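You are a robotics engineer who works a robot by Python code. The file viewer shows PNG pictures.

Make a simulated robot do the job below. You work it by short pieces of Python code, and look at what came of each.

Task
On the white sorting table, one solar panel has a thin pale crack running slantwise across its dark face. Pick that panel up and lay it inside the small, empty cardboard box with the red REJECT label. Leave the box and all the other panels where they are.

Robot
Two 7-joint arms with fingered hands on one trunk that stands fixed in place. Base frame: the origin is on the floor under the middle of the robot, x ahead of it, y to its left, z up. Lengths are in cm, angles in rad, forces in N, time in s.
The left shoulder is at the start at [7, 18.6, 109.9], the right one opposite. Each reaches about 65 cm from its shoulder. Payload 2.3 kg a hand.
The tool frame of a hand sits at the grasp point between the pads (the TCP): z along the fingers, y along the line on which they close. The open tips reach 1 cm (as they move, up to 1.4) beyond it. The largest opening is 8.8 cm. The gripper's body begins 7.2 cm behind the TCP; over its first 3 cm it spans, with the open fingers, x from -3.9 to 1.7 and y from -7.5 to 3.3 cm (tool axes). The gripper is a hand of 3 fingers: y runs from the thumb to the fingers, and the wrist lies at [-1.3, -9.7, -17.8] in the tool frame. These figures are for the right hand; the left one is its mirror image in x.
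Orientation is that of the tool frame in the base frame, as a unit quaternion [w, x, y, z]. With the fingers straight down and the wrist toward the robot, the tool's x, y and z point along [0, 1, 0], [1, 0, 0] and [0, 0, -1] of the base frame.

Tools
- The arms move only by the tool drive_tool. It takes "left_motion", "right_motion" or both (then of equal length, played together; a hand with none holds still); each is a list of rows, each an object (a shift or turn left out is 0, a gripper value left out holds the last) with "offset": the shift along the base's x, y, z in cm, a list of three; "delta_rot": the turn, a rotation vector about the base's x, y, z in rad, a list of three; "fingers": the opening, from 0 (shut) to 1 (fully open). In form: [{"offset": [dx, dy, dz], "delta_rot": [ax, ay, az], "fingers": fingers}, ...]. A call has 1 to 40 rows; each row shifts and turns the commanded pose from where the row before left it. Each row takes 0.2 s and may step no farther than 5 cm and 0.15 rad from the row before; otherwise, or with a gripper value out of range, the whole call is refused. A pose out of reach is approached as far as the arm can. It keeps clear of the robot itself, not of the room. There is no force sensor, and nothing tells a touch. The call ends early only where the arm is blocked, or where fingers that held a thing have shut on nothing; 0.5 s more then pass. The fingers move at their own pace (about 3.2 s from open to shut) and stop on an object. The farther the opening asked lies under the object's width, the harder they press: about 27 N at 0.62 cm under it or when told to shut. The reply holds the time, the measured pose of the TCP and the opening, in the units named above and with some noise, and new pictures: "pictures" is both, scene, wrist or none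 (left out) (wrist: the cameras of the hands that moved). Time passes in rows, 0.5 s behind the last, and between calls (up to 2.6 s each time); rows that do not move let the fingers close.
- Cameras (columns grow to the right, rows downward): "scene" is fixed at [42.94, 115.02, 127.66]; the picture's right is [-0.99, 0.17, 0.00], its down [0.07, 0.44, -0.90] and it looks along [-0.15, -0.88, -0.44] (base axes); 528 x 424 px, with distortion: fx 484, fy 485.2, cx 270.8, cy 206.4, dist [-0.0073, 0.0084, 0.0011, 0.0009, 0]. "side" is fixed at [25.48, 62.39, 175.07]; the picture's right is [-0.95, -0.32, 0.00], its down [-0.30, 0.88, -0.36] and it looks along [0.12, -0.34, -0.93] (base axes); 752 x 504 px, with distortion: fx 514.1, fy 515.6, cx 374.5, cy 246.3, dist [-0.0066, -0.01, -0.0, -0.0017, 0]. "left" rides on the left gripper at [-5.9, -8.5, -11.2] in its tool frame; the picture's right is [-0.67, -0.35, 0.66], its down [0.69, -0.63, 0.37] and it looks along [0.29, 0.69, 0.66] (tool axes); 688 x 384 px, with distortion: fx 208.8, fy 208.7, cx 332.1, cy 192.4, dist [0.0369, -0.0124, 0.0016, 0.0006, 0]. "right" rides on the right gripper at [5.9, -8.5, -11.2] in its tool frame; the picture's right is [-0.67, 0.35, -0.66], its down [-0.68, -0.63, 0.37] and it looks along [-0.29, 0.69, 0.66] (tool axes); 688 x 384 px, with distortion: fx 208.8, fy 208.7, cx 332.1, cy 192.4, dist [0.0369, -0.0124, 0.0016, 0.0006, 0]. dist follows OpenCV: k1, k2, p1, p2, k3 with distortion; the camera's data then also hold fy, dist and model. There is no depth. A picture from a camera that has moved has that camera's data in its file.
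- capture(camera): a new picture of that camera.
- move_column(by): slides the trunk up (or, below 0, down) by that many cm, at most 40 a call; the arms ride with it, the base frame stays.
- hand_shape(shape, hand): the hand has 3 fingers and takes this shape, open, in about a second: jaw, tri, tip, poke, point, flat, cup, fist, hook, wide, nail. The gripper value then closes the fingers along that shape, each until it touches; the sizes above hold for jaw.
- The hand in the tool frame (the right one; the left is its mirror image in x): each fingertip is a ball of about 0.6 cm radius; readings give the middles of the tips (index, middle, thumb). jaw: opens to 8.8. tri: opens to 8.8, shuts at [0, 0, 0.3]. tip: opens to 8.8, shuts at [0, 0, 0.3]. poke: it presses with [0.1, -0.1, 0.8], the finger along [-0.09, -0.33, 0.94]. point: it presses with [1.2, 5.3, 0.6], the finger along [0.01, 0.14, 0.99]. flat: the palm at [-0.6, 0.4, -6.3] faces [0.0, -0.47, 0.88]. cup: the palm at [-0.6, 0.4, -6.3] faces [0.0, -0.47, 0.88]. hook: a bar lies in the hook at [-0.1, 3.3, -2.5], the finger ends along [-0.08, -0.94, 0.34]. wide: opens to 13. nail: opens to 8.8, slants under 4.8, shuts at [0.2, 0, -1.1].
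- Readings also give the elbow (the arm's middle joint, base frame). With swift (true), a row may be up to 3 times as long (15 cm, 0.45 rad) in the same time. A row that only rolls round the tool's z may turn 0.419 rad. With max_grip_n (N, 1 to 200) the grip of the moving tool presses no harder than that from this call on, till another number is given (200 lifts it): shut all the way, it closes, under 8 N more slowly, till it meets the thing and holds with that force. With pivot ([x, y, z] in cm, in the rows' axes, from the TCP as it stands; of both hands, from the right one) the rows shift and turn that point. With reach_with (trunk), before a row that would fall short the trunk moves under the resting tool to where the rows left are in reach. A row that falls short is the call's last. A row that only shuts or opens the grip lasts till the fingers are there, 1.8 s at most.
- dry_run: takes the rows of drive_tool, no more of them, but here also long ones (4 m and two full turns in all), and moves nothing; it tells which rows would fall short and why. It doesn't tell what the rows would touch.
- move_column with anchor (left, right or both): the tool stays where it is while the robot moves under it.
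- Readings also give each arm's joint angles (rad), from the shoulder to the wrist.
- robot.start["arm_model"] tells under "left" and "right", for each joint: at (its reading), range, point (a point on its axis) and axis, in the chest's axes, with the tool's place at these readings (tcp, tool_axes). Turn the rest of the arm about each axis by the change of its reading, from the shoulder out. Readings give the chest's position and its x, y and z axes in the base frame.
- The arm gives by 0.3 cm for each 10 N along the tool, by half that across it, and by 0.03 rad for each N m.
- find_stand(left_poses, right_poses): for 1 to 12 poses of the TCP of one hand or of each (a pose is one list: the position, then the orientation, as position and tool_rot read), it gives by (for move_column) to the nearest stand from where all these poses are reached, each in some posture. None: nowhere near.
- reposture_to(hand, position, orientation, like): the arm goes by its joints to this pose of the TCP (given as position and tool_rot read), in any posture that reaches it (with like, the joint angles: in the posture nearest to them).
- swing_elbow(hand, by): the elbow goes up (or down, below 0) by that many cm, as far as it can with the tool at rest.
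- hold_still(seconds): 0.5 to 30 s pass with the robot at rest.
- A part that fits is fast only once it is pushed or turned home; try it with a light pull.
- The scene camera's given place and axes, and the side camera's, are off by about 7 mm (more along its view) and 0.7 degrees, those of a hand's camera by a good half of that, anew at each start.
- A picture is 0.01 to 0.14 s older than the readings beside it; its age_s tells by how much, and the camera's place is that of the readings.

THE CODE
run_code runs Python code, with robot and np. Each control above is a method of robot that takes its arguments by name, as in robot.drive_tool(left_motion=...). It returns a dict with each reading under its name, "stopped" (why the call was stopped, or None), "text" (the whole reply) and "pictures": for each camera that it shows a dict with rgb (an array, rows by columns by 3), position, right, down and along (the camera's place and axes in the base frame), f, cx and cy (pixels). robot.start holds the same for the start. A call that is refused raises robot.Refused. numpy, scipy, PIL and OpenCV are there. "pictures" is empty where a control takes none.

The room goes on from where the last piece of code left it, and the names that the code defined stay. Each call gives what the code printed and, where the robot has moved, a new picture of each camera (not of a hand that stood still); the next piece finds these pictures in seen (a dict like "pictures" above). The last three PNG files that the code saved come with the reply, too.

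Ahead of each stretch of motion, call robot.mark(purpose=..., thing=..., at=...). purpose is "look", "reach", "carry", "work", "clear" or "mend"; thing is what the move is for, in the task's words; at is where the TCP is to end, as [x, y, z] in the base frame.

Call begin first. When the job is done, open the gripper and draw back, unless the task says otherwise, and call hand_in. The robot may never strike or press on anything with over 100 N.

Request:
begin()

```text
The code runs in /workdir/runs/start0.
clock: 0.0
left_position: [16.1, 45.71, 107.19]
left_tool_rot: [0.0, 0.707, 0.707, 0.0]
left_width: 8.77
left_shape: jaw
left_fingertips: [[-0.52, 4.92, 0.15], [0.85, 5.03, 0.28], [-0.05, -4.95, 0.14]]
left_joint angles: [2.62, 0.347, -1.934, 1.749, -1.983, 1.705, 0.948]
left_elbow: [16.44, 28.33, 128.62]
right_position: [32.45, 5.38, 112.47]
right_tool_rot: [0.0, 0.706, 0.708, 0.0]
right_width: 8.74
right_shape: jaw
right_fingertips: [[0.44, 4.9, 0.19], [-0.89, 5.01, 0.34], [-0.08, -5.06, 0.11]]
right_joint angles: [2.578, 0.044, 1.477, 1.606, 1.93, 1.484, -1.611]
right_elbow: [19.25, -17.07, 129.01]
trunk travel left (down, up): [-65.7, 18.3]
chest position: [0.34, 0.37, 110.01]
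chest axes: [[1.0, 0.0004, -0.0026], [-0.0004, 1.0, -0.0031], [0.0026, 0.0031, 1.0]]
at 0 s; pictures: scene, right, left, side
```

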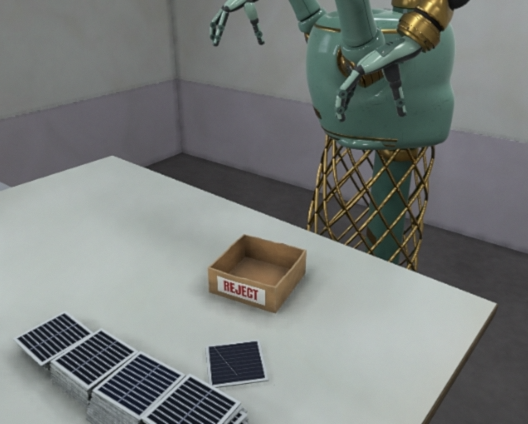

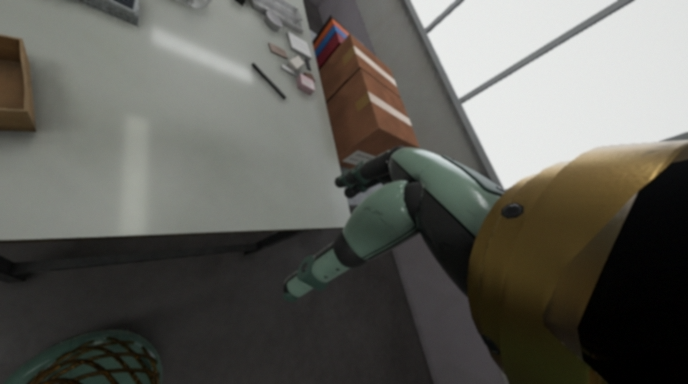

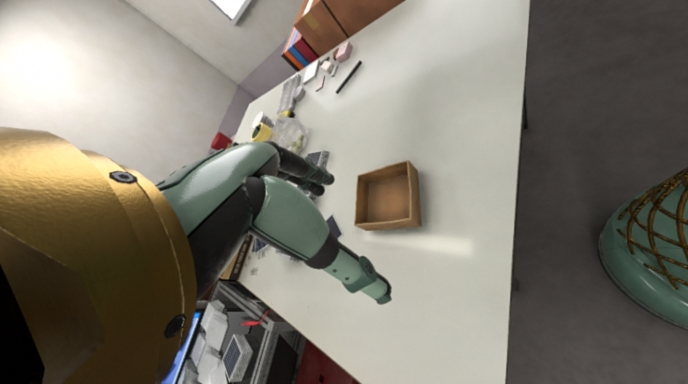

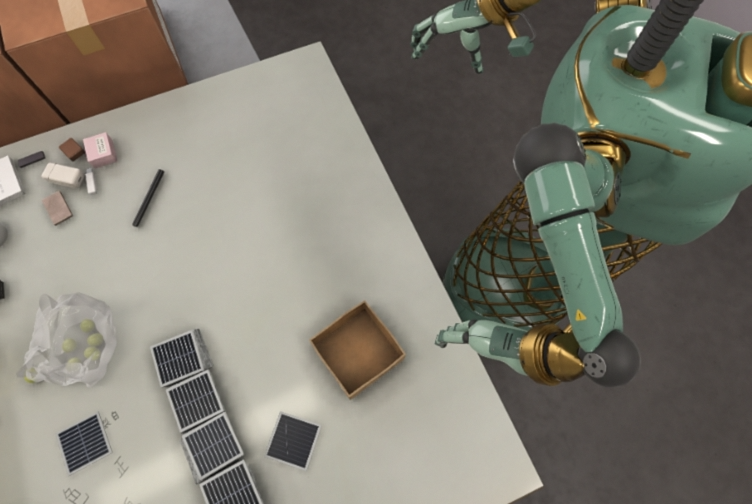

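```python
from PIL import Image
import cv2
print(robot.start.keys())
print(robot.start['arm_model'])
P=robot.start['pictures']
for k,v in P.items():
    print(k,{a:b for a,b in v.items() if a!='rgb'})
def crop(p,box,s,name):
    im=Image.fromarray(p['rgb']).crop(box)
    im=im.resize((im.width*s,im.height*s),Image.BICUBIC); im.save(name)
crop(P['scene'],(180,220,330,400),6,'a.png')
crop(P['side'],(250,290,420,480),6,'b.png')
crop(P['side'],(40,310,270,504),5,'c.png')
```

```text
dict_keys(['stopped', 'text', 'clock', 'left_position', 'left_tool_rot', 'left_width', 'left_shape', 'left_fingertips', 'left_joint angles', 'left_elbow', 'right_position', 'right_tool_rot', 'right_width', 'right_shape', 'right_fingertips', 'right_joint angles', 'right_elbow', 'trunk travel left (down, up)', 'chest position', 'chest axes', 'pictures', 'arm_model'])
{'left': {'at': [2.62009, 0.34697, -1.93417, 1.74899, -1.98304, 1.70466, 0.94684], 'range': [[-1.15192, 2.96706], [-0.40143, 2.56563], [-2.56563, 2.56563], [0.03491, 2.51327], [-2.86234, 2.86234], [-2.00713, 2.00713], [-3.00197, 3.00197]], 'point': [[6.72, 12.88, 0.03], [6.72, 18.25, 0.05], [9.92, 20.57, 5.66], [16.31, 28.0, 18.53], [13.52, 34.57, 18.72], [5.74, 46.14, 15.27], [9.07, 46.16, 10.89]], 'axis': [[0.0, -1.0, -0.0031], [-0.8683, -0.0015, 0.496], [-0.4664, -0.3375, -0.8176], [-0.7516, -0.3361, 0.5675], [0.5416, -0.8055, 0.2404], [-0.646, -0.5818, -0.4942], [-0.6054, -0.0039, 0.7959]], 'slides': [False, False, False, False, False, False, False], 'tcp': [15.51, 44.96, -2.48], 'tool_axes': [[-0.0001, 1.0, 0.0049], [1.0, 0.0, 0.0045], [0.0045, 0.0049, -1.0]]}, 'right': {'at': [2.57872, 0.04381, 1.47602, 1.60605, 1.92999, 1.48318, -1.61146], 'range': [[-1.15192, 2.96706], [-0.40143, 2.56563], [-2.56563, 2.56563], [0.03491, 2.51327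], [-2.86234, 2.86234], [-2.00713, 2.00713], [-3.00197, 3.00197]], 'point': [[6.72, -13.56, -0.05], [6.72, -18.93, -0.07], [10.36, -19.25, 5.74], [19.1, -17.7, 19.27], [20.9, -11.0, 20.94], [22.12, 3.3, 20.36], [25.44, 3.32, 15.98]], 'axis': [[0.0, -1.0, -0.0031], [0.8471, 0.0016, -0.5314], [0.5309, -0.0463, 0.8461], [-0.8411, 0.093, 0.5329], [0.0846, 0.9956, -0.0402], [-0.7958, 0.0432, -0.604], [0.6047, 0.0044, -0.7964]], 'slides': [False, False, False, False, False, False, False], 'tcp': [31.87, 4.66, 2.62], 'tool_axes': [[-0.0006, 1.0, 0.0051], [1.0, 0.0006, 0.0037], [0.0037, 0.0051, -1.0]]}}
scene {'position': array([ 42.94, 115.02, 127.66]), 'right': array([-0.9856,  0.1692,  0.    ]), 'down': array([ 0.0749,  0.4361, -0.8968]), 'along': array([-0.1517, -0.8838, -0.4425]), 'f': 484.0, 'cx': 270.8, 'cy': 206.4, 'fy': 485.2, 'dist': array([-0.0073,  0.0084,  0.0011,  0.0009,  0.    ]), 'model': 'radial', 'age_s': 0.093}
right {'position': array([ 23.92,  11.15, 123.69]), 'right': array([ 0.3505, -0.6688,  0.6555]), 'down': array([-0.6284, -0.6869, -0.3648]), 'along': array([ 0.6943, -0.2842, -0.6612]), 'f': 208.8, 'cx': 332.1, 'cy': 192.4, 'fy': 208.7, 'dist': array([ 0.0369, -0.0124,  0.0016,  0.0006,  0.    ]), 'model': 'radial', 'age_s': 0.048}
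left {'position': array([  7.44,  39.81, 118.32]), 'right': array([-0.3473, -0.6715, -0.6545]), 'down': array([-0.6299,  0.6842, -0.3675]), 'along': array([ 0.6946,  0.2847, -0.6606]), 'f': 208.8, 'cx': 332.1, 'cy': 192.4, 'fy': 208.7, 'dist': array([ 0.0369, -0.0124,  0.0016,  0.0006,  0.    ]), 'model': 'radial', 'age_s': 0.025}
side {'position': array([ 25.48,  62.39, 175.07]), 'right': array([-0.9472, -0.3205,  0.    ]), 'down': array([-0.2988,  0.8831, -0.3618]), 'along': array([ 0.116 , -0.3427, -0.9323]), 'f': 514.1, 'cx': 374.5, 'cy': 246.3, 'fy': 515.6, 'dist': array([-0.0066, -0.01  , -0.    , -0.0017,  0.    ]), 'model': 'radial', 'age_s': 0.083}
at 0 s; pictures: a.png, b.png, c.png
```

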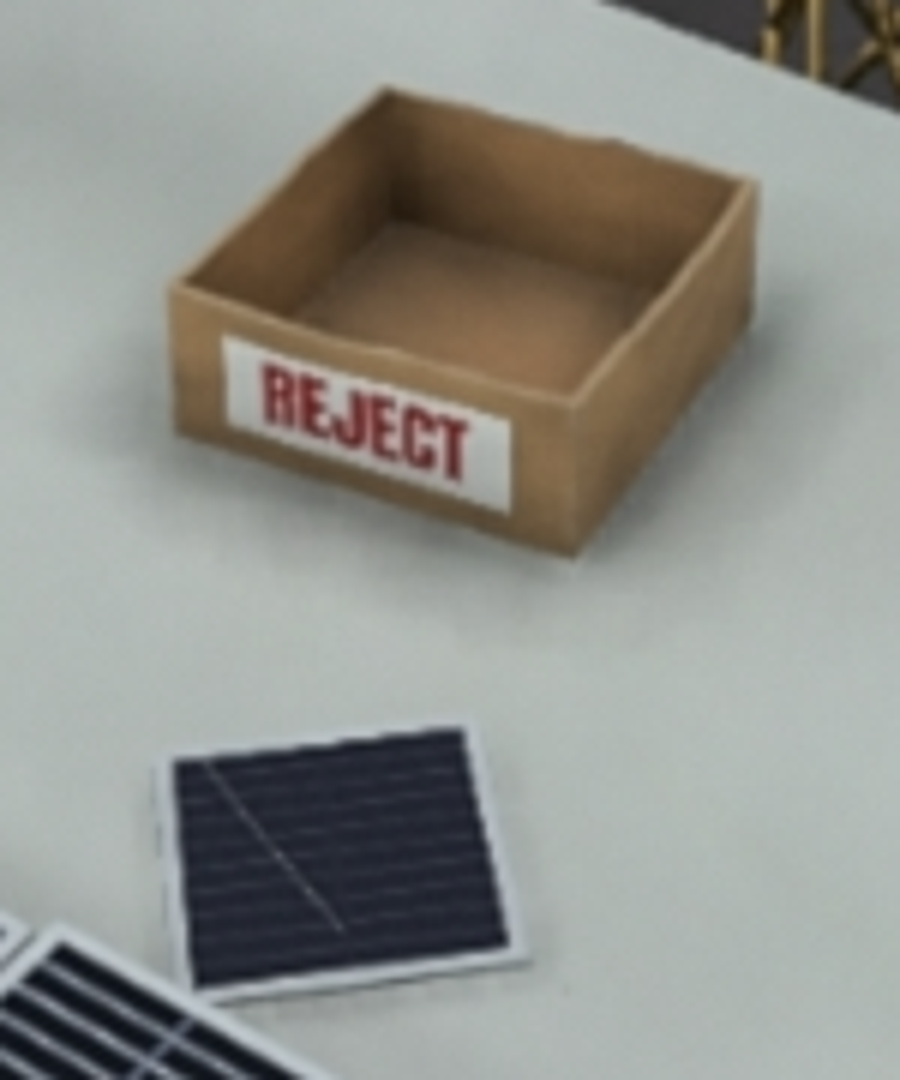

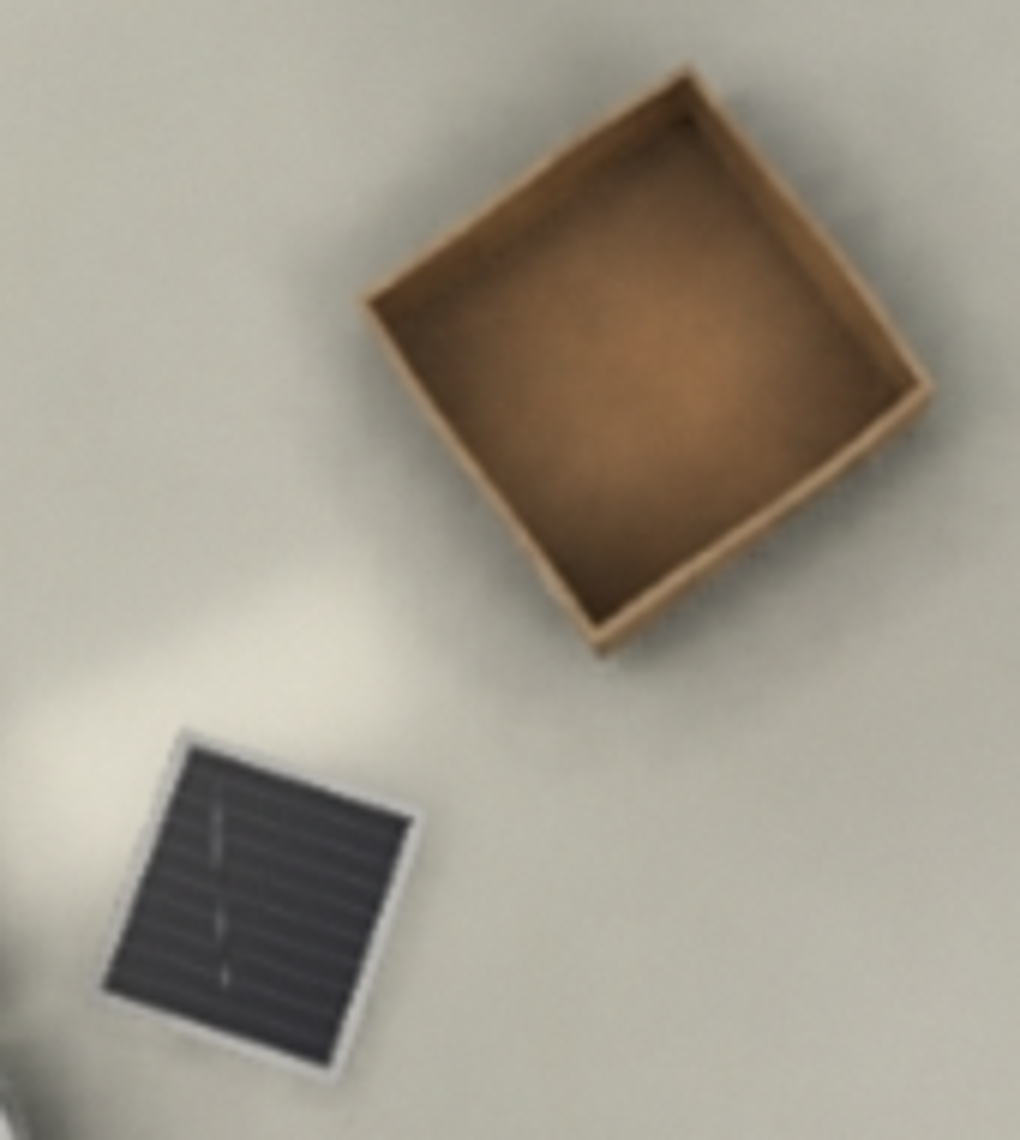

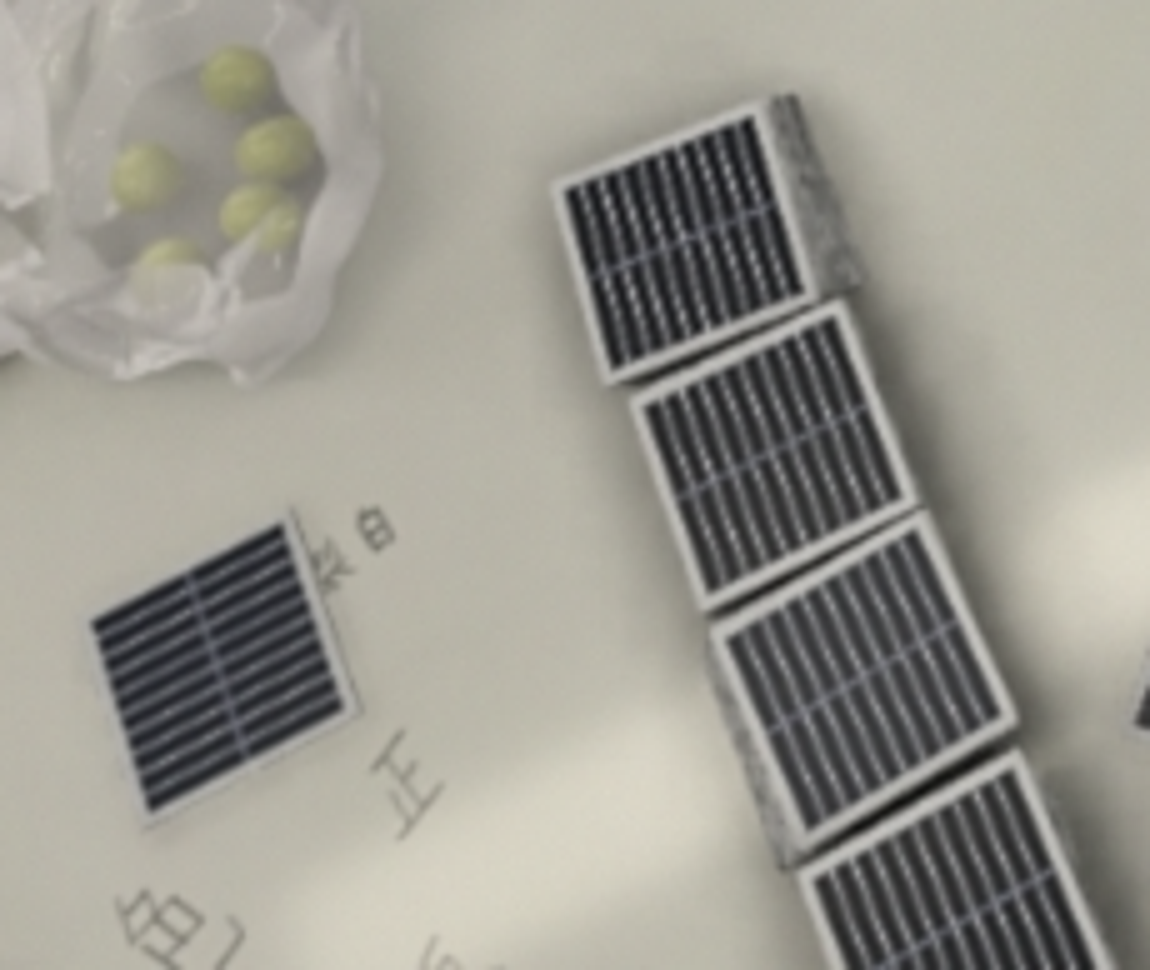

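```python
def ray(p,u,v):
    K=np.array([[p['f'],0,p['cx']],[0,p['fy'],p['cy']],[0,0,1]])
    n=cv2.undistortPoints(np.array([[[u,v]]],float),K,np.array(p['dist']))[0,0]
    d=n[0]*np.array(p['right'])+n[1]*np.array(p['down'])+np.array(p['along'])
    return np.array(p['position'],float),d/np.linalg.norm(d)
def tri(rs):
    A=np.zeros((3,3));b=np.zeros(3)
    for o,d in rs:
        M=np.eye(3)-np.outer(d,d);A+=M;b+=M@o
    x=np.linalg.solve(A,b)
    return x,[np.linalg.norm(np.cross(x-o,d)) for o,d in rs]
def onz(p,u,v,z):
    o,d=ray(p,u,v);return o+d*(z-o[2])/d[2]
def proj(p,X):
    X=np.atleast_2d(X).astype(float)-p['position']
    R=np.array([p['right'],p['down'],p['along']])
    K=np.array([[p['f'],0,p['cx']],[0,p['fy'],p['cy']],[0,0,1]])
    return cv2.projectPoints((X@R.T).reshape(-1,1,3),np.zeros(3),np.zeros(3),K,np.array(p['dist']))[0][:,0]
np.set_printoptions(precision=2,suppress=True)
sc=lambda x,y:(180+x/6-.5,220+y/6-.5)
sd=lambda x,y:(250+x/6-.5,290+y/6-.5)
pairs={'A':((157,752),(184,728)),'B':((478,717),(426,808)),'C':((530,958),(338,1084)),'D':((185,1003),(94,995)),
'b1':((385,88),(362,300)),'b2':((757,178),(690,62)),'b3':((575,404),(936,385)),'b4':((170,287),(597,645))}
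for k,(a,b) in pairs.items():
    print(k,*tri([ray(P['scene'],*sc(*a)),ray(P['side'],*sd(*b))]))
print(tri([ray(P['scene'],112,155),ray(P['side'],321,42)]))
print(tri([ray(P['scene'],497,303),ray(P['side'],542,485)]))
crop(P['left'],(290,130,450,270),6,'a.png')
crop(P['right'],(0,0,170,150),6,'b.png')
```

```text
A [43.06 62.2  80.49] [np.float64(0.04449691354813577), np.float64(0.04449691354814805)]
B [35.54 62.01 80.26] [np.float64(0.0072269357606157885), np.float64(0.007226935760612152)]
C [35.4  69.66 80.26] [np.float64(0.14437700572205403), np.float64(0.14437700572204307)]
D [42.8  69.73 80.34] [np.float64(0.10945984384734608), np.float64(0.10945984384734415)]
b1 [38.34 51.05 92.02] [np.float64(2.2347406198971673), np.float64(2.234740619897168)]
b2 [29.76 41.77 84.17] [np.float64(5.7741842576868905), np.float64(5.7741842576868905)]
b3 [27.51 44.31 75.62] [np.float64(2.4264272474973), np.float64(2.426427247497303)]
b4 [36.88 56.32 88.76] [np.float64(5.117728120535632), np.float64(5.117728120535636)]
(array([ 64.82, -15.72,  81.64]), [np.float64(0.08830279519881995), np.float64(0.08830279519880566)])
(array([-3.52, 59.16, 79.37]), [np.float64(0.003336942181139791), np.float64(0.003336942181151474)])
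at 0 s; pictures: a.png, b.png
```

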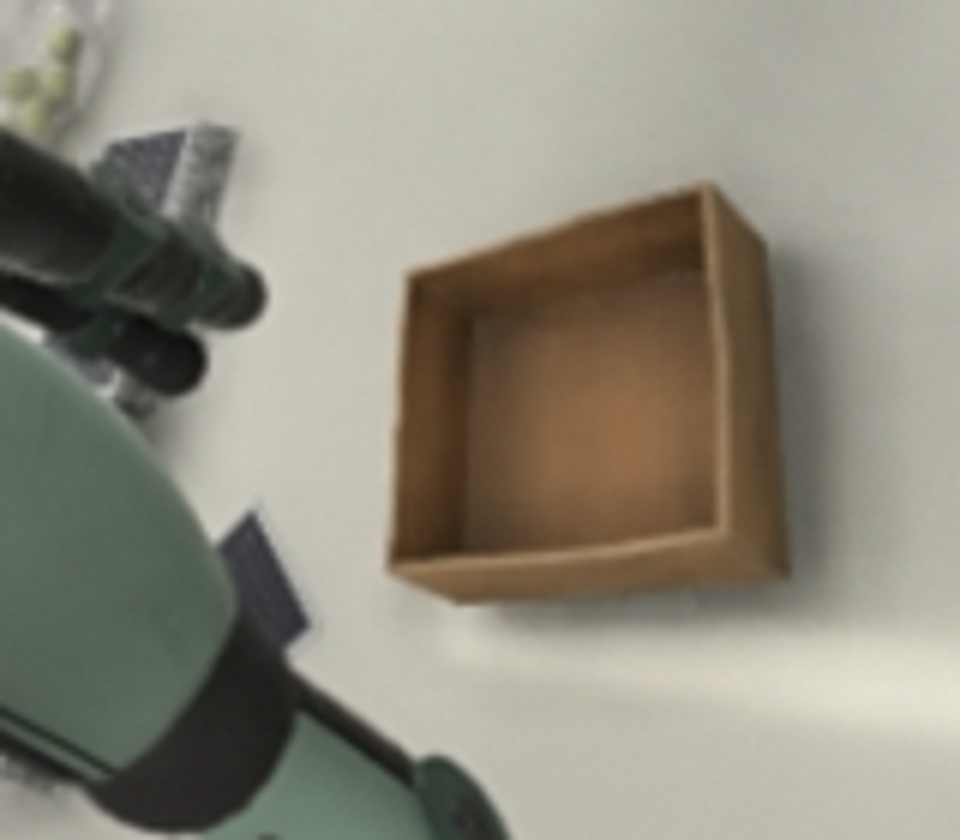

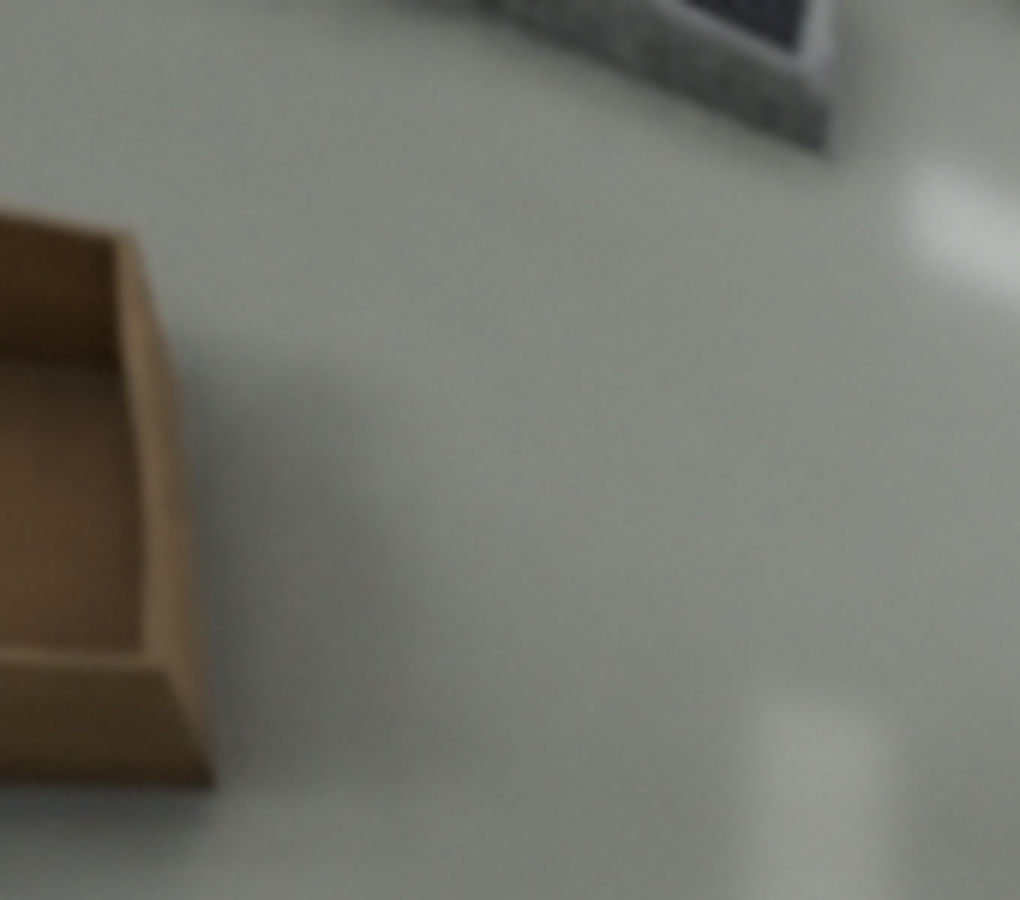

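```python
from scipy.spatial.transform import Rotation as Rot
from scipy.optimize import least_squares
def Rq(q): return Rot.from_quat([q[1],q[2],q[3],q[0]])
S=robot.start
def tips(r,h): return np.array(r[h+'_position'])+Rq(r[h+'_tool_rot']).apply(np.array(r[h+'_fingertips']))
for h in('left','right'):
    print(h,tips(S,h))
    for c in('scene','side',h): print(c,proj(P[c],tips(S,h)))
def over(p,box,s,name,pts):
    im=Image.fromarray(p['rgb']).crop(box)
    im=np.array(im.resize((im.width*s,im.height*s),Image.BICUBIC))
    for u,v in proj(p,pts):
        cv2.circle(im,(int((u+.5-box[0])*s),int((v+.5-box[1])*s)),3,(255,0,0),-1)
    Image.fromarray(im).save(name)
T=np.vstack([tips(S,'left'),tips(S,'right')])
over(P['scene'],(195,10,425,135),6,'a.png',T)
over(P['side'],(400,0,500,90),8,'b.png',T)
over(P['side'],(420,300,520,390),8,'c.png',T)
```

```text
left [[ 21.02  45.19 107.04]
 [ 21.13  46.56 106.91]
 [ 11.15  45.66 107.05]]
scene [[334.67 117.48]
 [336.52 120.85]
 [396.82 115.29]]
side [[447.16 326.85]
 [443.44 336.45]
 [518.36 353.95]]
left [[321.37 184.16]
 [312.07 194.47]
 [371.15 297.36]]
right [[ 37.35   5.83 112.28]
 [ 37.46   4.5  112.13]
 [ 27.39   5.29 112.36]]
scene [[210.72  47.22]
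 [209.87  47.07]
 [256.09  45.3 ]]
side [[418.92  46.52]
 [420.61  40.63]
 [482.46  60.17]]
right [[341.   185.31]
 [349.9  195.4 ]
 [290.35 301.65]]
at 0 s; pictures: a.png, b.png, c.png
```

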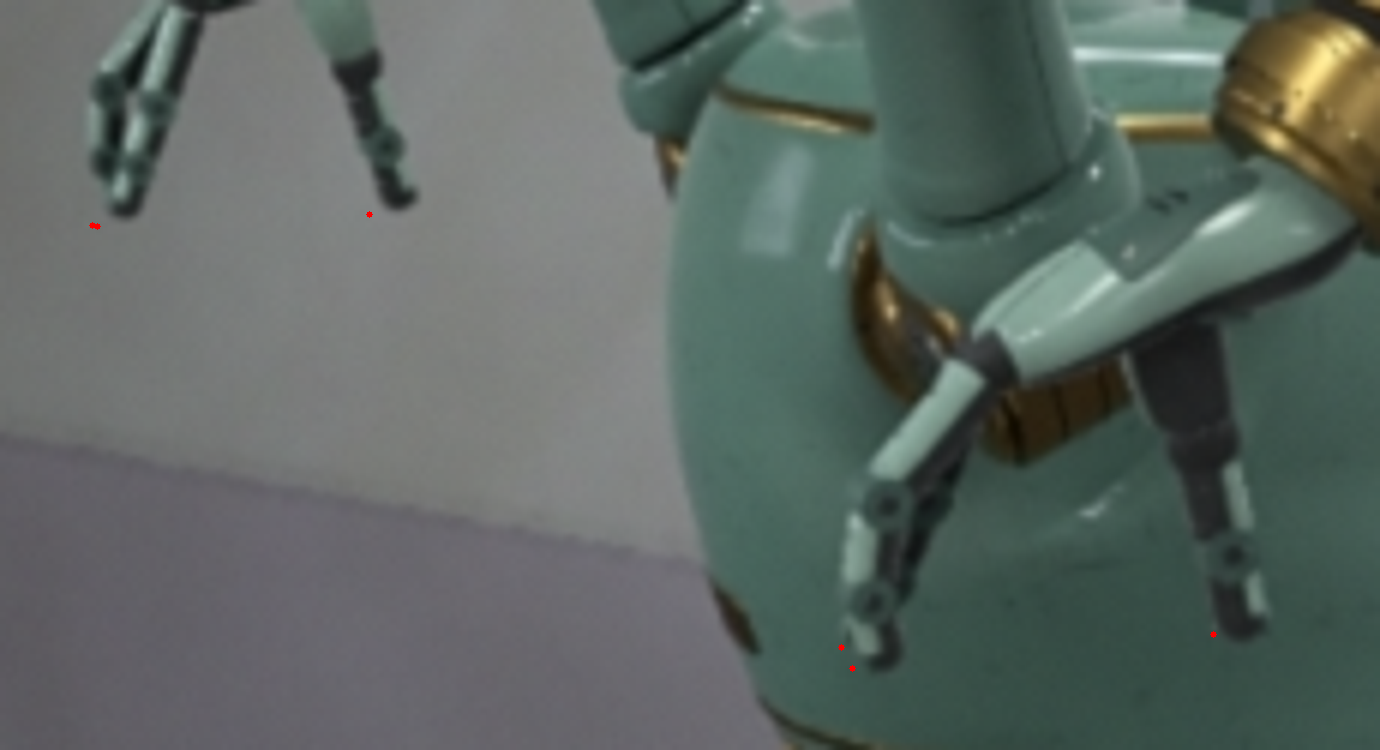

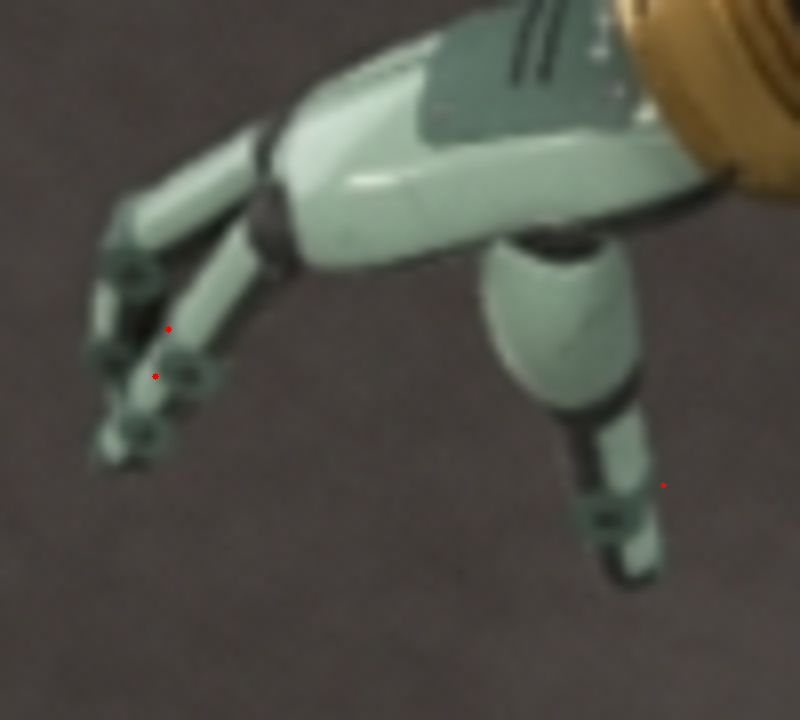

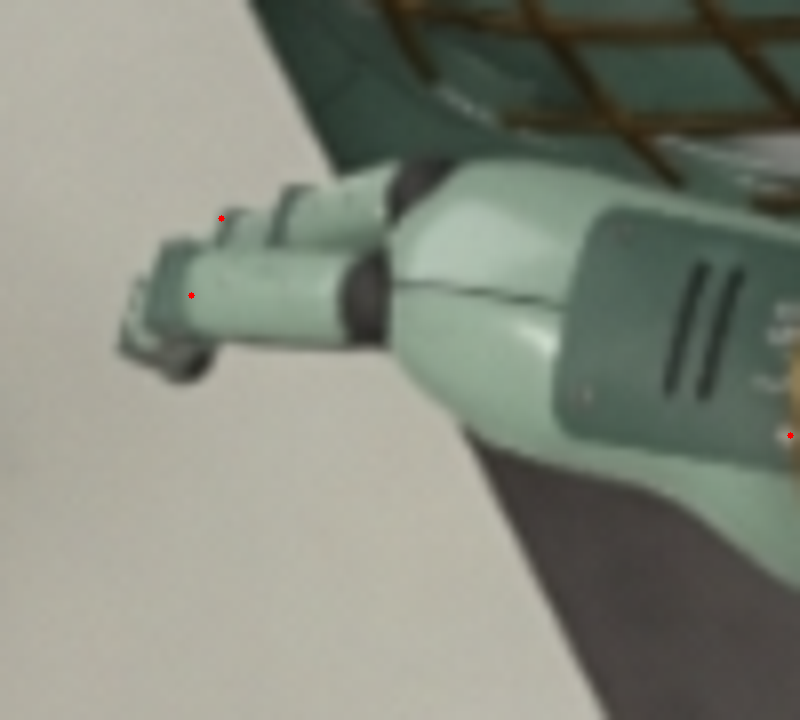

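```python
over(P['left'],(280,150,420,320),6,'a.png',tips(S,'left'))
over(P['right'],(260,150,400,320),6,'b.png',tips(S,'right'))
crop(P['right'],(230,0,370,130),7,'c.png')
```

```text
at 0 s; pictures: a.png, b.png, c.png
```

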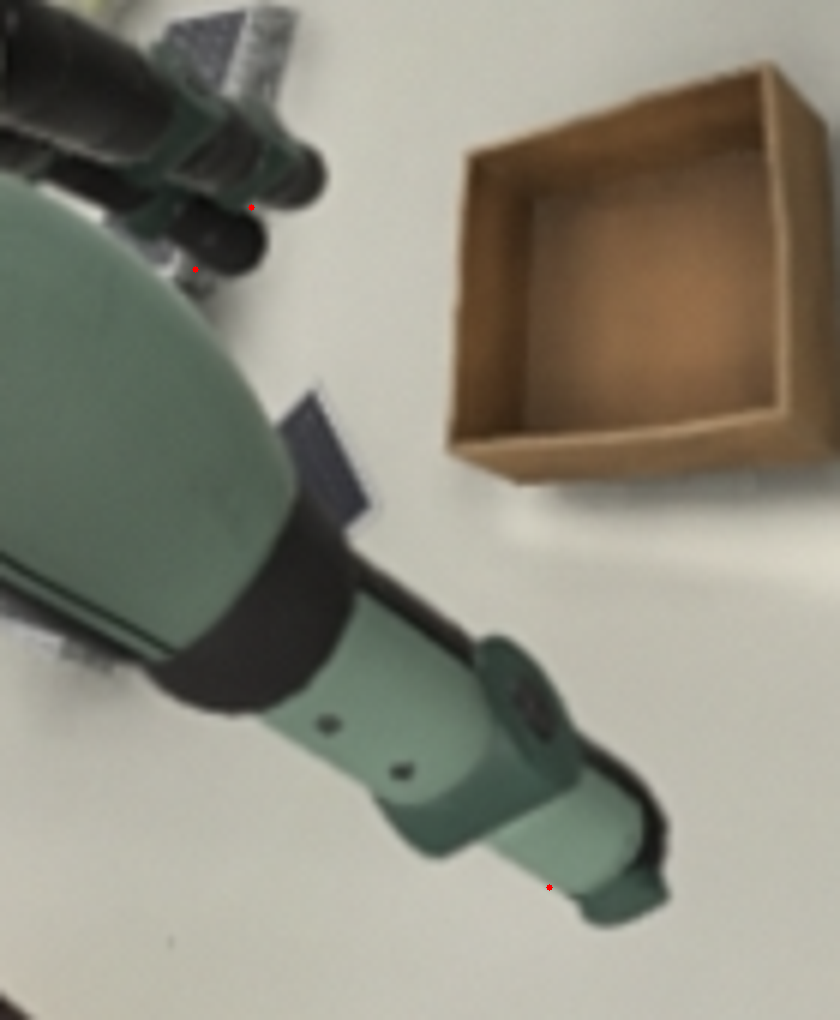

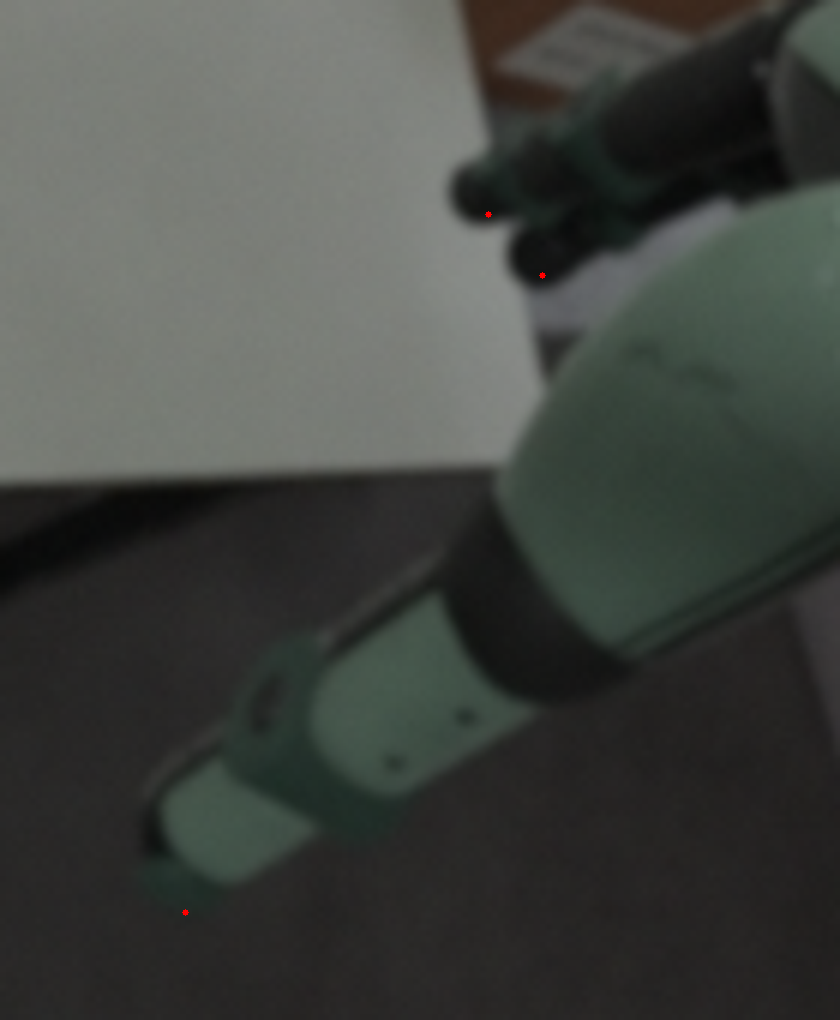

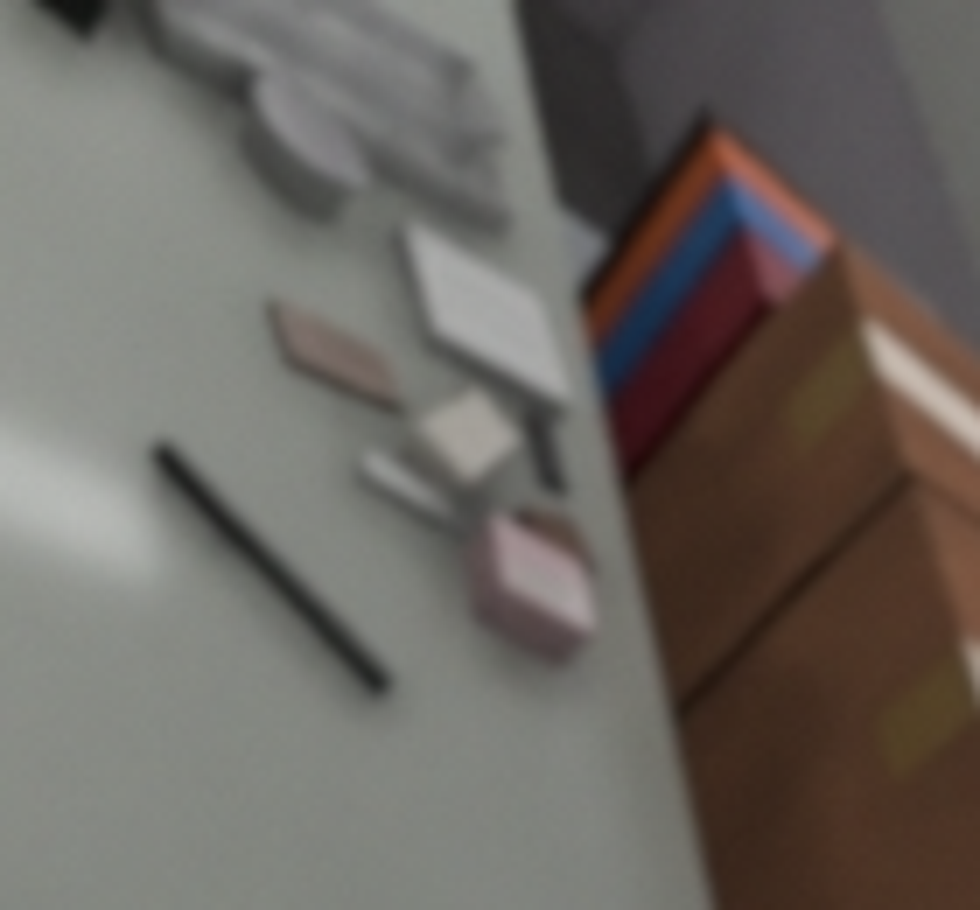

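```python
def cc(x0,y0,s): return lambda x,y:(x0+x/s-.5,y0+y/s-.5)
lf=cc(290,130,6); rt=cc(0,0,6); rt2=cc(230,0,7)
obs=[]  # (cam, pic, name or xyz, uv, sigma)
def add(c,p,n,uv,s=0.5): obs.append((c,p,n,np.array(uv,float),s))
for n,a in dict(A=(157,752),B=(478,717),C=(530,958),D=(185,1003),b1=(385,86),b2=(759,178),b3=(575,406),b4=(168,287),b4b=(176,432),b3b=(574,560),b2b=(755,322),
   a=(173,761),b=(464,727),c=(511,946),d=(194,990)).items(): add('scene',P['scene'],n,sc(*a))
for n,a in dict(A=(184,728),B=(426,808),C=(338,1084),D=(94,995),b4=(360,300),b1=(690,60),b2=(938,385),b3=(597,647),b3b=(601,660),
   a=(190,744),b=(414,819),c=(331,1069),d=(102,989)).items(): add('side',P['side'],n,sd(*a))
for n,a in dict(b4=(406,270),b1=(712,180),b2=(726,534),b3=(386,570),b1b=(768,245),b2b=(790,575),b3b=(458,604),a=(254,511),b=(311,626)).items(): add('left',P['left'],n,lf(*a))
for n,a in dict(b4=(130,230),b1=(170,660),b1b=(213,785)).items(): add('right',P['right'],n,rt(*a),0.8)
add('scene',P['scene'],'t1',(112,155),1);add('side',P['side'],'t1',(321,42),1)
add('scene',P['scene'],'t2',(497,303),1);add('side',P['side'],'t2',(542,485),1)
add('side',P['side'],'p1',(135.5,225),1);add('side',P['side'],'p2',(161.5,170.5),1)
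add('right',P['right'],'p1',rt2(158,448),1);add('right',P['right'],'p2',rt2(386,690),1)
add('left',P['left'],'p1',(336,93),1);add('left',P['left'],'p2',(361,61),1)
TL,TR=tips(S,'left'),tips(S,'right')
f=cc(195,10,6)
add('scene',P['scene'],TR[0],f(124,200),.7);add('scene',P['scene'],TR[2],f(397,193),.7)
add('scene',P['scene'],TL[1],f(878,648),.7);add('scene',P['scene'],TL[2],f(1240,616),.7)
f=cc(400,0,8)
add('side',P['side'],TR[0],f(124,446),1);add('side',P['side'],TR[2],f(632,562),1)
f=cc(420,300,8); add('side',P['side'],TL[1],f(183,350),1)
f=cc(280,150,6); add('left',P['left'],TL[0],f(291,176),1);add('left',P['left'],TL[1],f(232,241),1);add('left',P['left'],TL[2],f(610,835),2.5)
f=cc(260,150,6); add('right',P['right'],TR[0],f(482,191),1);add('right',P['right'],TR[1],f(541,254),1);add('right',P['right'],TR[2],f(198,828),2.5)
cams=['scene','side','left','right']
def corr(p,e):
    R=np.array([p['right'],p['down'],p['along']]).T
    q=dict(p); q['position']=np.array(p['position'])+R@e[:3]
    R2=R@Rot.from_rotvec(e[3:]).as_matrix()
    q['right'],q['down'],q['along']=R2.T
    return q
level={'t1':0,'t2':0,'b1b':0,'b2b':0,'b3b':0,'b4b':0}
def fit():
    names=sorted({o[2] for o in obs if isinstance(o[2],str)})
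    X0=[tri([ray(o[1],*o[3]) for o in obs if isinstance(o[2],str) and o[2]==n])[0] for n in names]
    def res(x):
        E=x[:24].reshape(4,6);zt,zp=x[24:26];X=dict(zip(names,x[26:].reshape(-1,3)));r=[]
        for c,p,n,uv,s in obs:
            r+=list((proj(corr(p,E[cams.index(c)]),X[n] if isinstance(n,str) else n)[0]-uv)/s)
        for i in range(4):
            k=1 if i<2 else .6
            r+=list(E[i,:3]/(np.array([.5,.5,.8])*k))+list(E[i,3:]/(.009*k))
        for n in level: r.append((X[n][2]-zt)/.1)
        for n in 'ABCDabcd': r.append((X[n][2]-zp)/.03)
        return np.array(r)
    s=least_squares(res,np.r_[np.zeros(24),80,80,np.ravel(X0)],loss='soft_l1')
    x=s.x;cov=np.linalg.inv(s.jac.T@s.jac);sg=np.sqrt(np.diag(cov))
    print('cost',s.cost,'zt,zp',x[24:26],sg[24:26])
    E=dict(zip(cams,x[:24].reshape(4,6)));X=dict(zip(names,x[26:].reshape(-1,3)))
    for c in E: print(c,E[c][:3],np.degrees(E[c][3:]))
    for i,n in enumerate(names): print(n,X[n],sg[26+3*i:29+3*i])
    for i,o in enumerate(obs):
        if np.abs(s.fun[2*i:2*i+2]).max()>2: print('res',o[0],o[2],s.fun[2*i:2*i+2])
    return E,X
E,X=fit()
```

```text
cost 15.263518608413346 zt,zp [78.22 78.5 ] [0.18 0.18]
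scene [-0.18  0.07 -0.04] [-0.38 -0.32 -0.35]
side [-0.16 -0.15 -0.29] [0.71 0.32 0.28]
left [-0.53  0.34 -0.25] [-0.35 -0.06 -0.02]
right [ 0.03  0.32 -0.9 ] [-0.13 -0.    0.08]
A [43.64 60.84 78.51] [0.18 0.17 0.19]
B [35.89 60.76 78.5 ] [0.17 0.18 0.19]
C [35.76 68.58 78.5 ] [0.16 0.18 0.19]
D [43.35 68.61 78.5 ] [0.18 0.18 0.19]
a [43.26 61.21 78.5 ] [0.17 0.17 0.19]
b [36.22 61.12 78.5 ] [0.15 0.16 0.18]
b1 [35.44 37.74 83.07] [0.12 0.12 0.16]
b1b [35.34 37.81 78.2 ] [0.16 0.15 0.19]
b2 [25.26 44.92 83.17] [0.12 0.12 0.17]
b2b [25.29 44.94 78.2 ] [0.14 0.15 0.18]
b3 [32.42 55.06 83.19] [0.14 0.15 0.17]
b3b [32.47 55.07 78.26] [0.14 0.15 0.18]
b4 [42.47 47.88 83.13] [0.14 0.13 0.17]
b4b [42.55 47.75 78.22] [0.17 0.27 0.2 ]
c [36.12 68.22 78.51] [0.17 0.18 0.19]
d [43.16 68.34 78.5 ] [0.18 0.18 0.19]
p1 [85.49 36.57 78.92] [0.47 0.24 0.49]
p2 [86.42 23.22 78.78] [0.53 0.28 0.54]
t1 [ 66.76 -21.36  78.22] [0.33 0.48 0.2 ]
t2 [-3.8  58.13 78.2 ] [0.22 0.23 0.2 ]
at 0 s; pictures: none, as the robot has not moved
```

```python
def Rtool(yaw,tilt=0,pitch=0):
    # yaw: direction of tool y in the base; tilt about tool y; pitch about the level x
    a=np.radians(yaw);y=np.array([np.cos(a),np.sin(a),0]);z=np.array([0,0,-1.]);x=np.cross(y,z)
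    return Rot.from_matrix(np.array([x,y,z]).T)*Rot.from_euler('x',pitch,degrees=True)*Rot.from_euler('y',tilt,degrees=True)
def qof(R):
    q=R.as_quat();return [float(q[3]),float(q[0]),float(q[1]),float(q[2])]
pc=np.mean([X[n] for n in 'ABCD'],0);print(pc)
for yaw,sg in((90,-1),(80,-1),(70,-1),(0,1),(10,1)):
    for t in(0,10,15,20,25,30,35,40):
        R=Rtool(yaw,sg*t);p=[pc[0],pc[1],79.2]
        w=p+R.apply([1.3,-9.7,-17.8])
        r=robot.find_stand(left_poses=[list(map(float,p))+qof(R)])
        print(yaw,t,w,round(np.hypot(w[0]-7.06,w[1]-18.62),1),r['text'][:100])
```

```text
[39.66 64.7  78.5 ]
90 0 [38.36 55.   97.  ] 48.0 by: None
90 10 [35.29 55.   96.5 ] 46.0 by: None
90 15 [33.8  55.   96.06] 45.1 by: None
90 20 [32.35 55.   95.48] 44.3 by: None
90 25 [30.96 55.   94.78] 43.5 by: None
90 30 [29.63 55.   93.97] 42.8 by: None
90 35 [28.39 55.   93.04] 42.2 by: None
90 40 [27.22 55.   92.  ] 41.6 by: -20.0
80 0 [36.7  55.37 97.  ] 47.2 by: None
80 10 [33.67 55.91 96.5 ] 45.8 by: None
80 15 [32.2  56.16 96.06] 45.2 by: None
80 20 [30.78 56.42 95.48] 44.6 by: None
80 25 [29.41 56.66 94.78] 44.1 by: None
80 30 [28.1  56.89 93.97] 43.7 by: None
80 35 [26.87 57.1  93.04] 43.3 by: None
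80 40 [25.73 57.31 92.  ] 43.0 by: None
70 0 [35.12 56.03 97.  ] 46.8 by: None
70 10 [32.24 57.08 96.5 ] 46.0 by: None
70 15 [30.83 57.59 96.06] 45.6 by: None
70 20 [29.47 58.08 95.48] 45.4 by: None
70 25 [28.17 58.56 94.78] 45.2 by: None
70 30 [26.92 59.01 93.97] 45.0 by: None
70 35 [25.75 59.44 93.04] 44.9 by: None
70 40 [24.66 59.84 92.  ] 44.8 by: None
0 0 [29.96 66.   97.  ] 52.6 by: None
0 10 [29.96 62.89 96.96] 49.8 by: None
0 15 [29.96 61.35 96.73] 48.5 by: None
0 20 [29.96 59.83 96.37] 47.1 by: None
0 25 [29.96 58.35 95.88] 45.9 by: None
0 30 [29.96 56.92 95.27] 44.6 by: None
0 35 [29.96 55.55 94.53] 43.5 by: None
0 40 [29.96 54.25 93.67] 42.4 by: None
10 0 [29.88 64.29 97.  ] 51.1 by: None
10 10 [30.42 61.23 96.96] 48.6 by: None
10 15 [30.69 59.71 96.73] 47.4 by: None
10 20 [30.95 58.22 96.37] 46.3 by: None
10 25 [31.21 56.77 95.88] 45.1 by: None
10 30 [31.46 55.36 95.27] 44.1 by: None
10 35 [31.7  54.01 94.53] 43.1 by: None
10 40 [31.92 52.73 93.67] 42.2 by: None
at 0 s; pictures: scene, side
```

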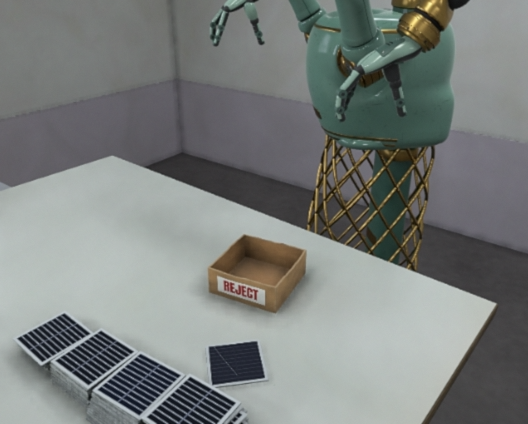

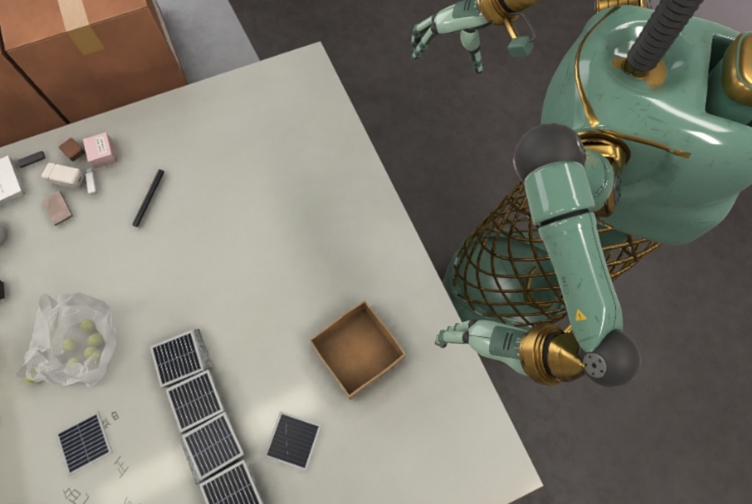

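```python
M=S['arm_model']['left']
pt=np.array(M['point']);ax=np.array(M['axis']);ax/=np.linalg.norm(ax,axis=1)[:,None]
def fk(q):
    R=np.eye(3);t=np.zeros(3);pts=[]
    for i in range(7):
        pts.append(R@pt[i]+t)
        Ri=Rot.from_rotvec(ax[i]*(q[i]-M['at'][i])).as_matrix()
        t=t+R@(pt[i]-Ri@pt[i]);R=R@Ri
    return R@np.array(M['tcp'])+t,R@np.array(M['tool_axes']).T,np.array(pts)
for e in(0.035,.2,.3,.4,.5,.6,.7,.8,1.0):
    q=np.array(M['at']);q[3]=e;p=fk(q)[2];print(e,np.linalg.norm(p[5]-p[1]))
R0=Rq(S['left_tool_rot']);p0=np.array(S['left_position'])
for d in(41,42,43,43.5,44,45,47):
    R=Rtool(55);u=np.array([np.cos(.96),np.sin(.96),0])
    p=np.array([7.06,18.62,110])+u*d-R.apply([1.3,-9.7,-17.8])
    r=robot.dry_run(left_motion=[dict(offset=list(p-p0),delta_rot=list((R*R0.inv()).as_rotvec()))])
    print(d,p,r['text'])
```

```text
0.035 44.068611782468636
0.2 44.23598946981061
0.3 44.19119737972957
0.4 44.036122715557795
0.5 43.771154914083496
0.6 43.39695944564344
0.7 42.914476241363396
0.8 42.32491747904849
1.0 40.830765564426116
41 [37.2  59.41 92.2 ] every row is in reach
left fingertips at the last pose, as now bent (base frame): [[40.3, 62.9, 92.0], [39.2, 63.8, 91.9], [34.2, 55.1, 92.1]]
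42 [37.78 60.23 92.2 ] every row is in reach
left fingertips at the last pose, as now bent (base frame): [[40.8, 63.7, 92.0], [39.8, 64.6, 91.9], [34.8, 55.9, 92.1]]
43 [38.35 61.05 92.2 ] every row is in reach
left fingertips at the last pose, as now bent (base frame): [[41.4, 64.6, 92.0], [40.3, 65.4, 91.9], [35.3, 56.7, 92.1]]
43.5 [38.64 61.45 92.2 ] every row is in reach
left fingertips at the last pose, as now bent (base frame): [[41.7, 65.0, 92.0], [40.6, 65.8, 91.9], [35.6, 57.1, 92.1]]
44 [38.92 61.86 92.2 ] every row is in reach
left fingertips at the last pose, as now bent (base frame): [[42.0, 65.4, 92.0], [40.9, 66.3, 91.9], [35.9, 57.5, 92.1]]
45 [39.5  62.68 92.2 ] left hand would fall short: row 1 (row 1: the arm is stretched; short by 0.8 cm and 0.017 rad; no clear posture reaches the last pose from here; it does with the tool turned by [0.209, -0.157, 0.0] rad about the base axes; with reach_with the robot looks for a place from which the rows are in reach)
left fingertips at the last pose, as now bent (base frame): [[42.6, 66.2, 92.0], [41.5, 67.1, 91.9], [36.5, 58.4, 92.1]]
47 [40.64 64.32 92.2 ] left hand would fall short: row 1 (row 1: the arm is stretched; short by 3.3 cm and 0.087 rad; no clear posture reaches the last pose from here; it does with the tool turned by [0.436, -0.297, 0.0] rad about the base axes; with reach_with the robot looks for a place from which the rows are in reach)
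left fingertips at the last pose, as now bent (base frame): [[43.7, 67.8, 92.0], [42.6, 68.7, 91.9], [37.6, 60.0, 92.1]]
at 0 s; pictures: scene, side
```

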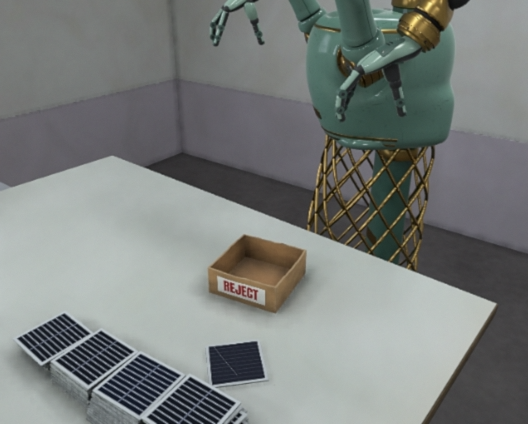

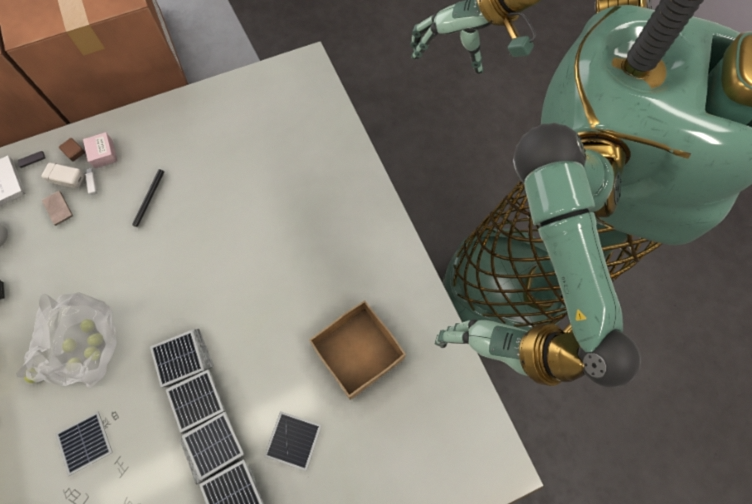

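```python
def avg(cam,n=6):
    ps=[robot.capture(camera=cam)['pictures'][cam] for _ in range(n)]
    p=dict(ps[0]);p['rgb']=np.mean([q['rgb'] for q in ps],0).round().astype(np.uint8)
    for k in('position','right','down','along'): p[k]=np.mean([q[k] for q in ps],0)
    return p
A0={c:avg(c) for c in('scene','side')}
def ortho(p,z,x0,x1,y0,y1,s):
    xs=np.arange(x0,x1,1/s);ys=np.arange(y1,y0,-1/s)
    gx,gy=np.meshgrid(xs,ys);uv=proj(p,np.c_[gx.ravel(),gy.ravel(),np.full(gx.size,z)]).reshape(*gx.shape,2).astype(np.float32)
    return cv2.remap(p['rgb'],uv[...,0],uv[...,1],cv2.INTER_CUBIC)
cs,cd=corr(A0['scene'],E['scene']),corr(A0['side'],E['side'])
x,_=tri([ray(cs,189,373.5),ray(cd,243.5,459.5)]);print(x,_)
for uv in((240,404),(247,412),(183,375),(139,352)): print(onz(cs,*uv,x[2]))
crop(A0['scene'],(170,325,290,424),9,'a.png')
print(robot.capture(camera='scene')['text'])
```

```text
[45.8  70.05 82.59] [np.float64(0.02625352955990832), np.float64(0.026253529559908305)]
[40.12 75.61 82.59]
[39.46 76.84 82.59]
[46.55 70.17 82.59]
[52.18 65.29 82.59]
taken
at 0 s; pictures: a.png
```

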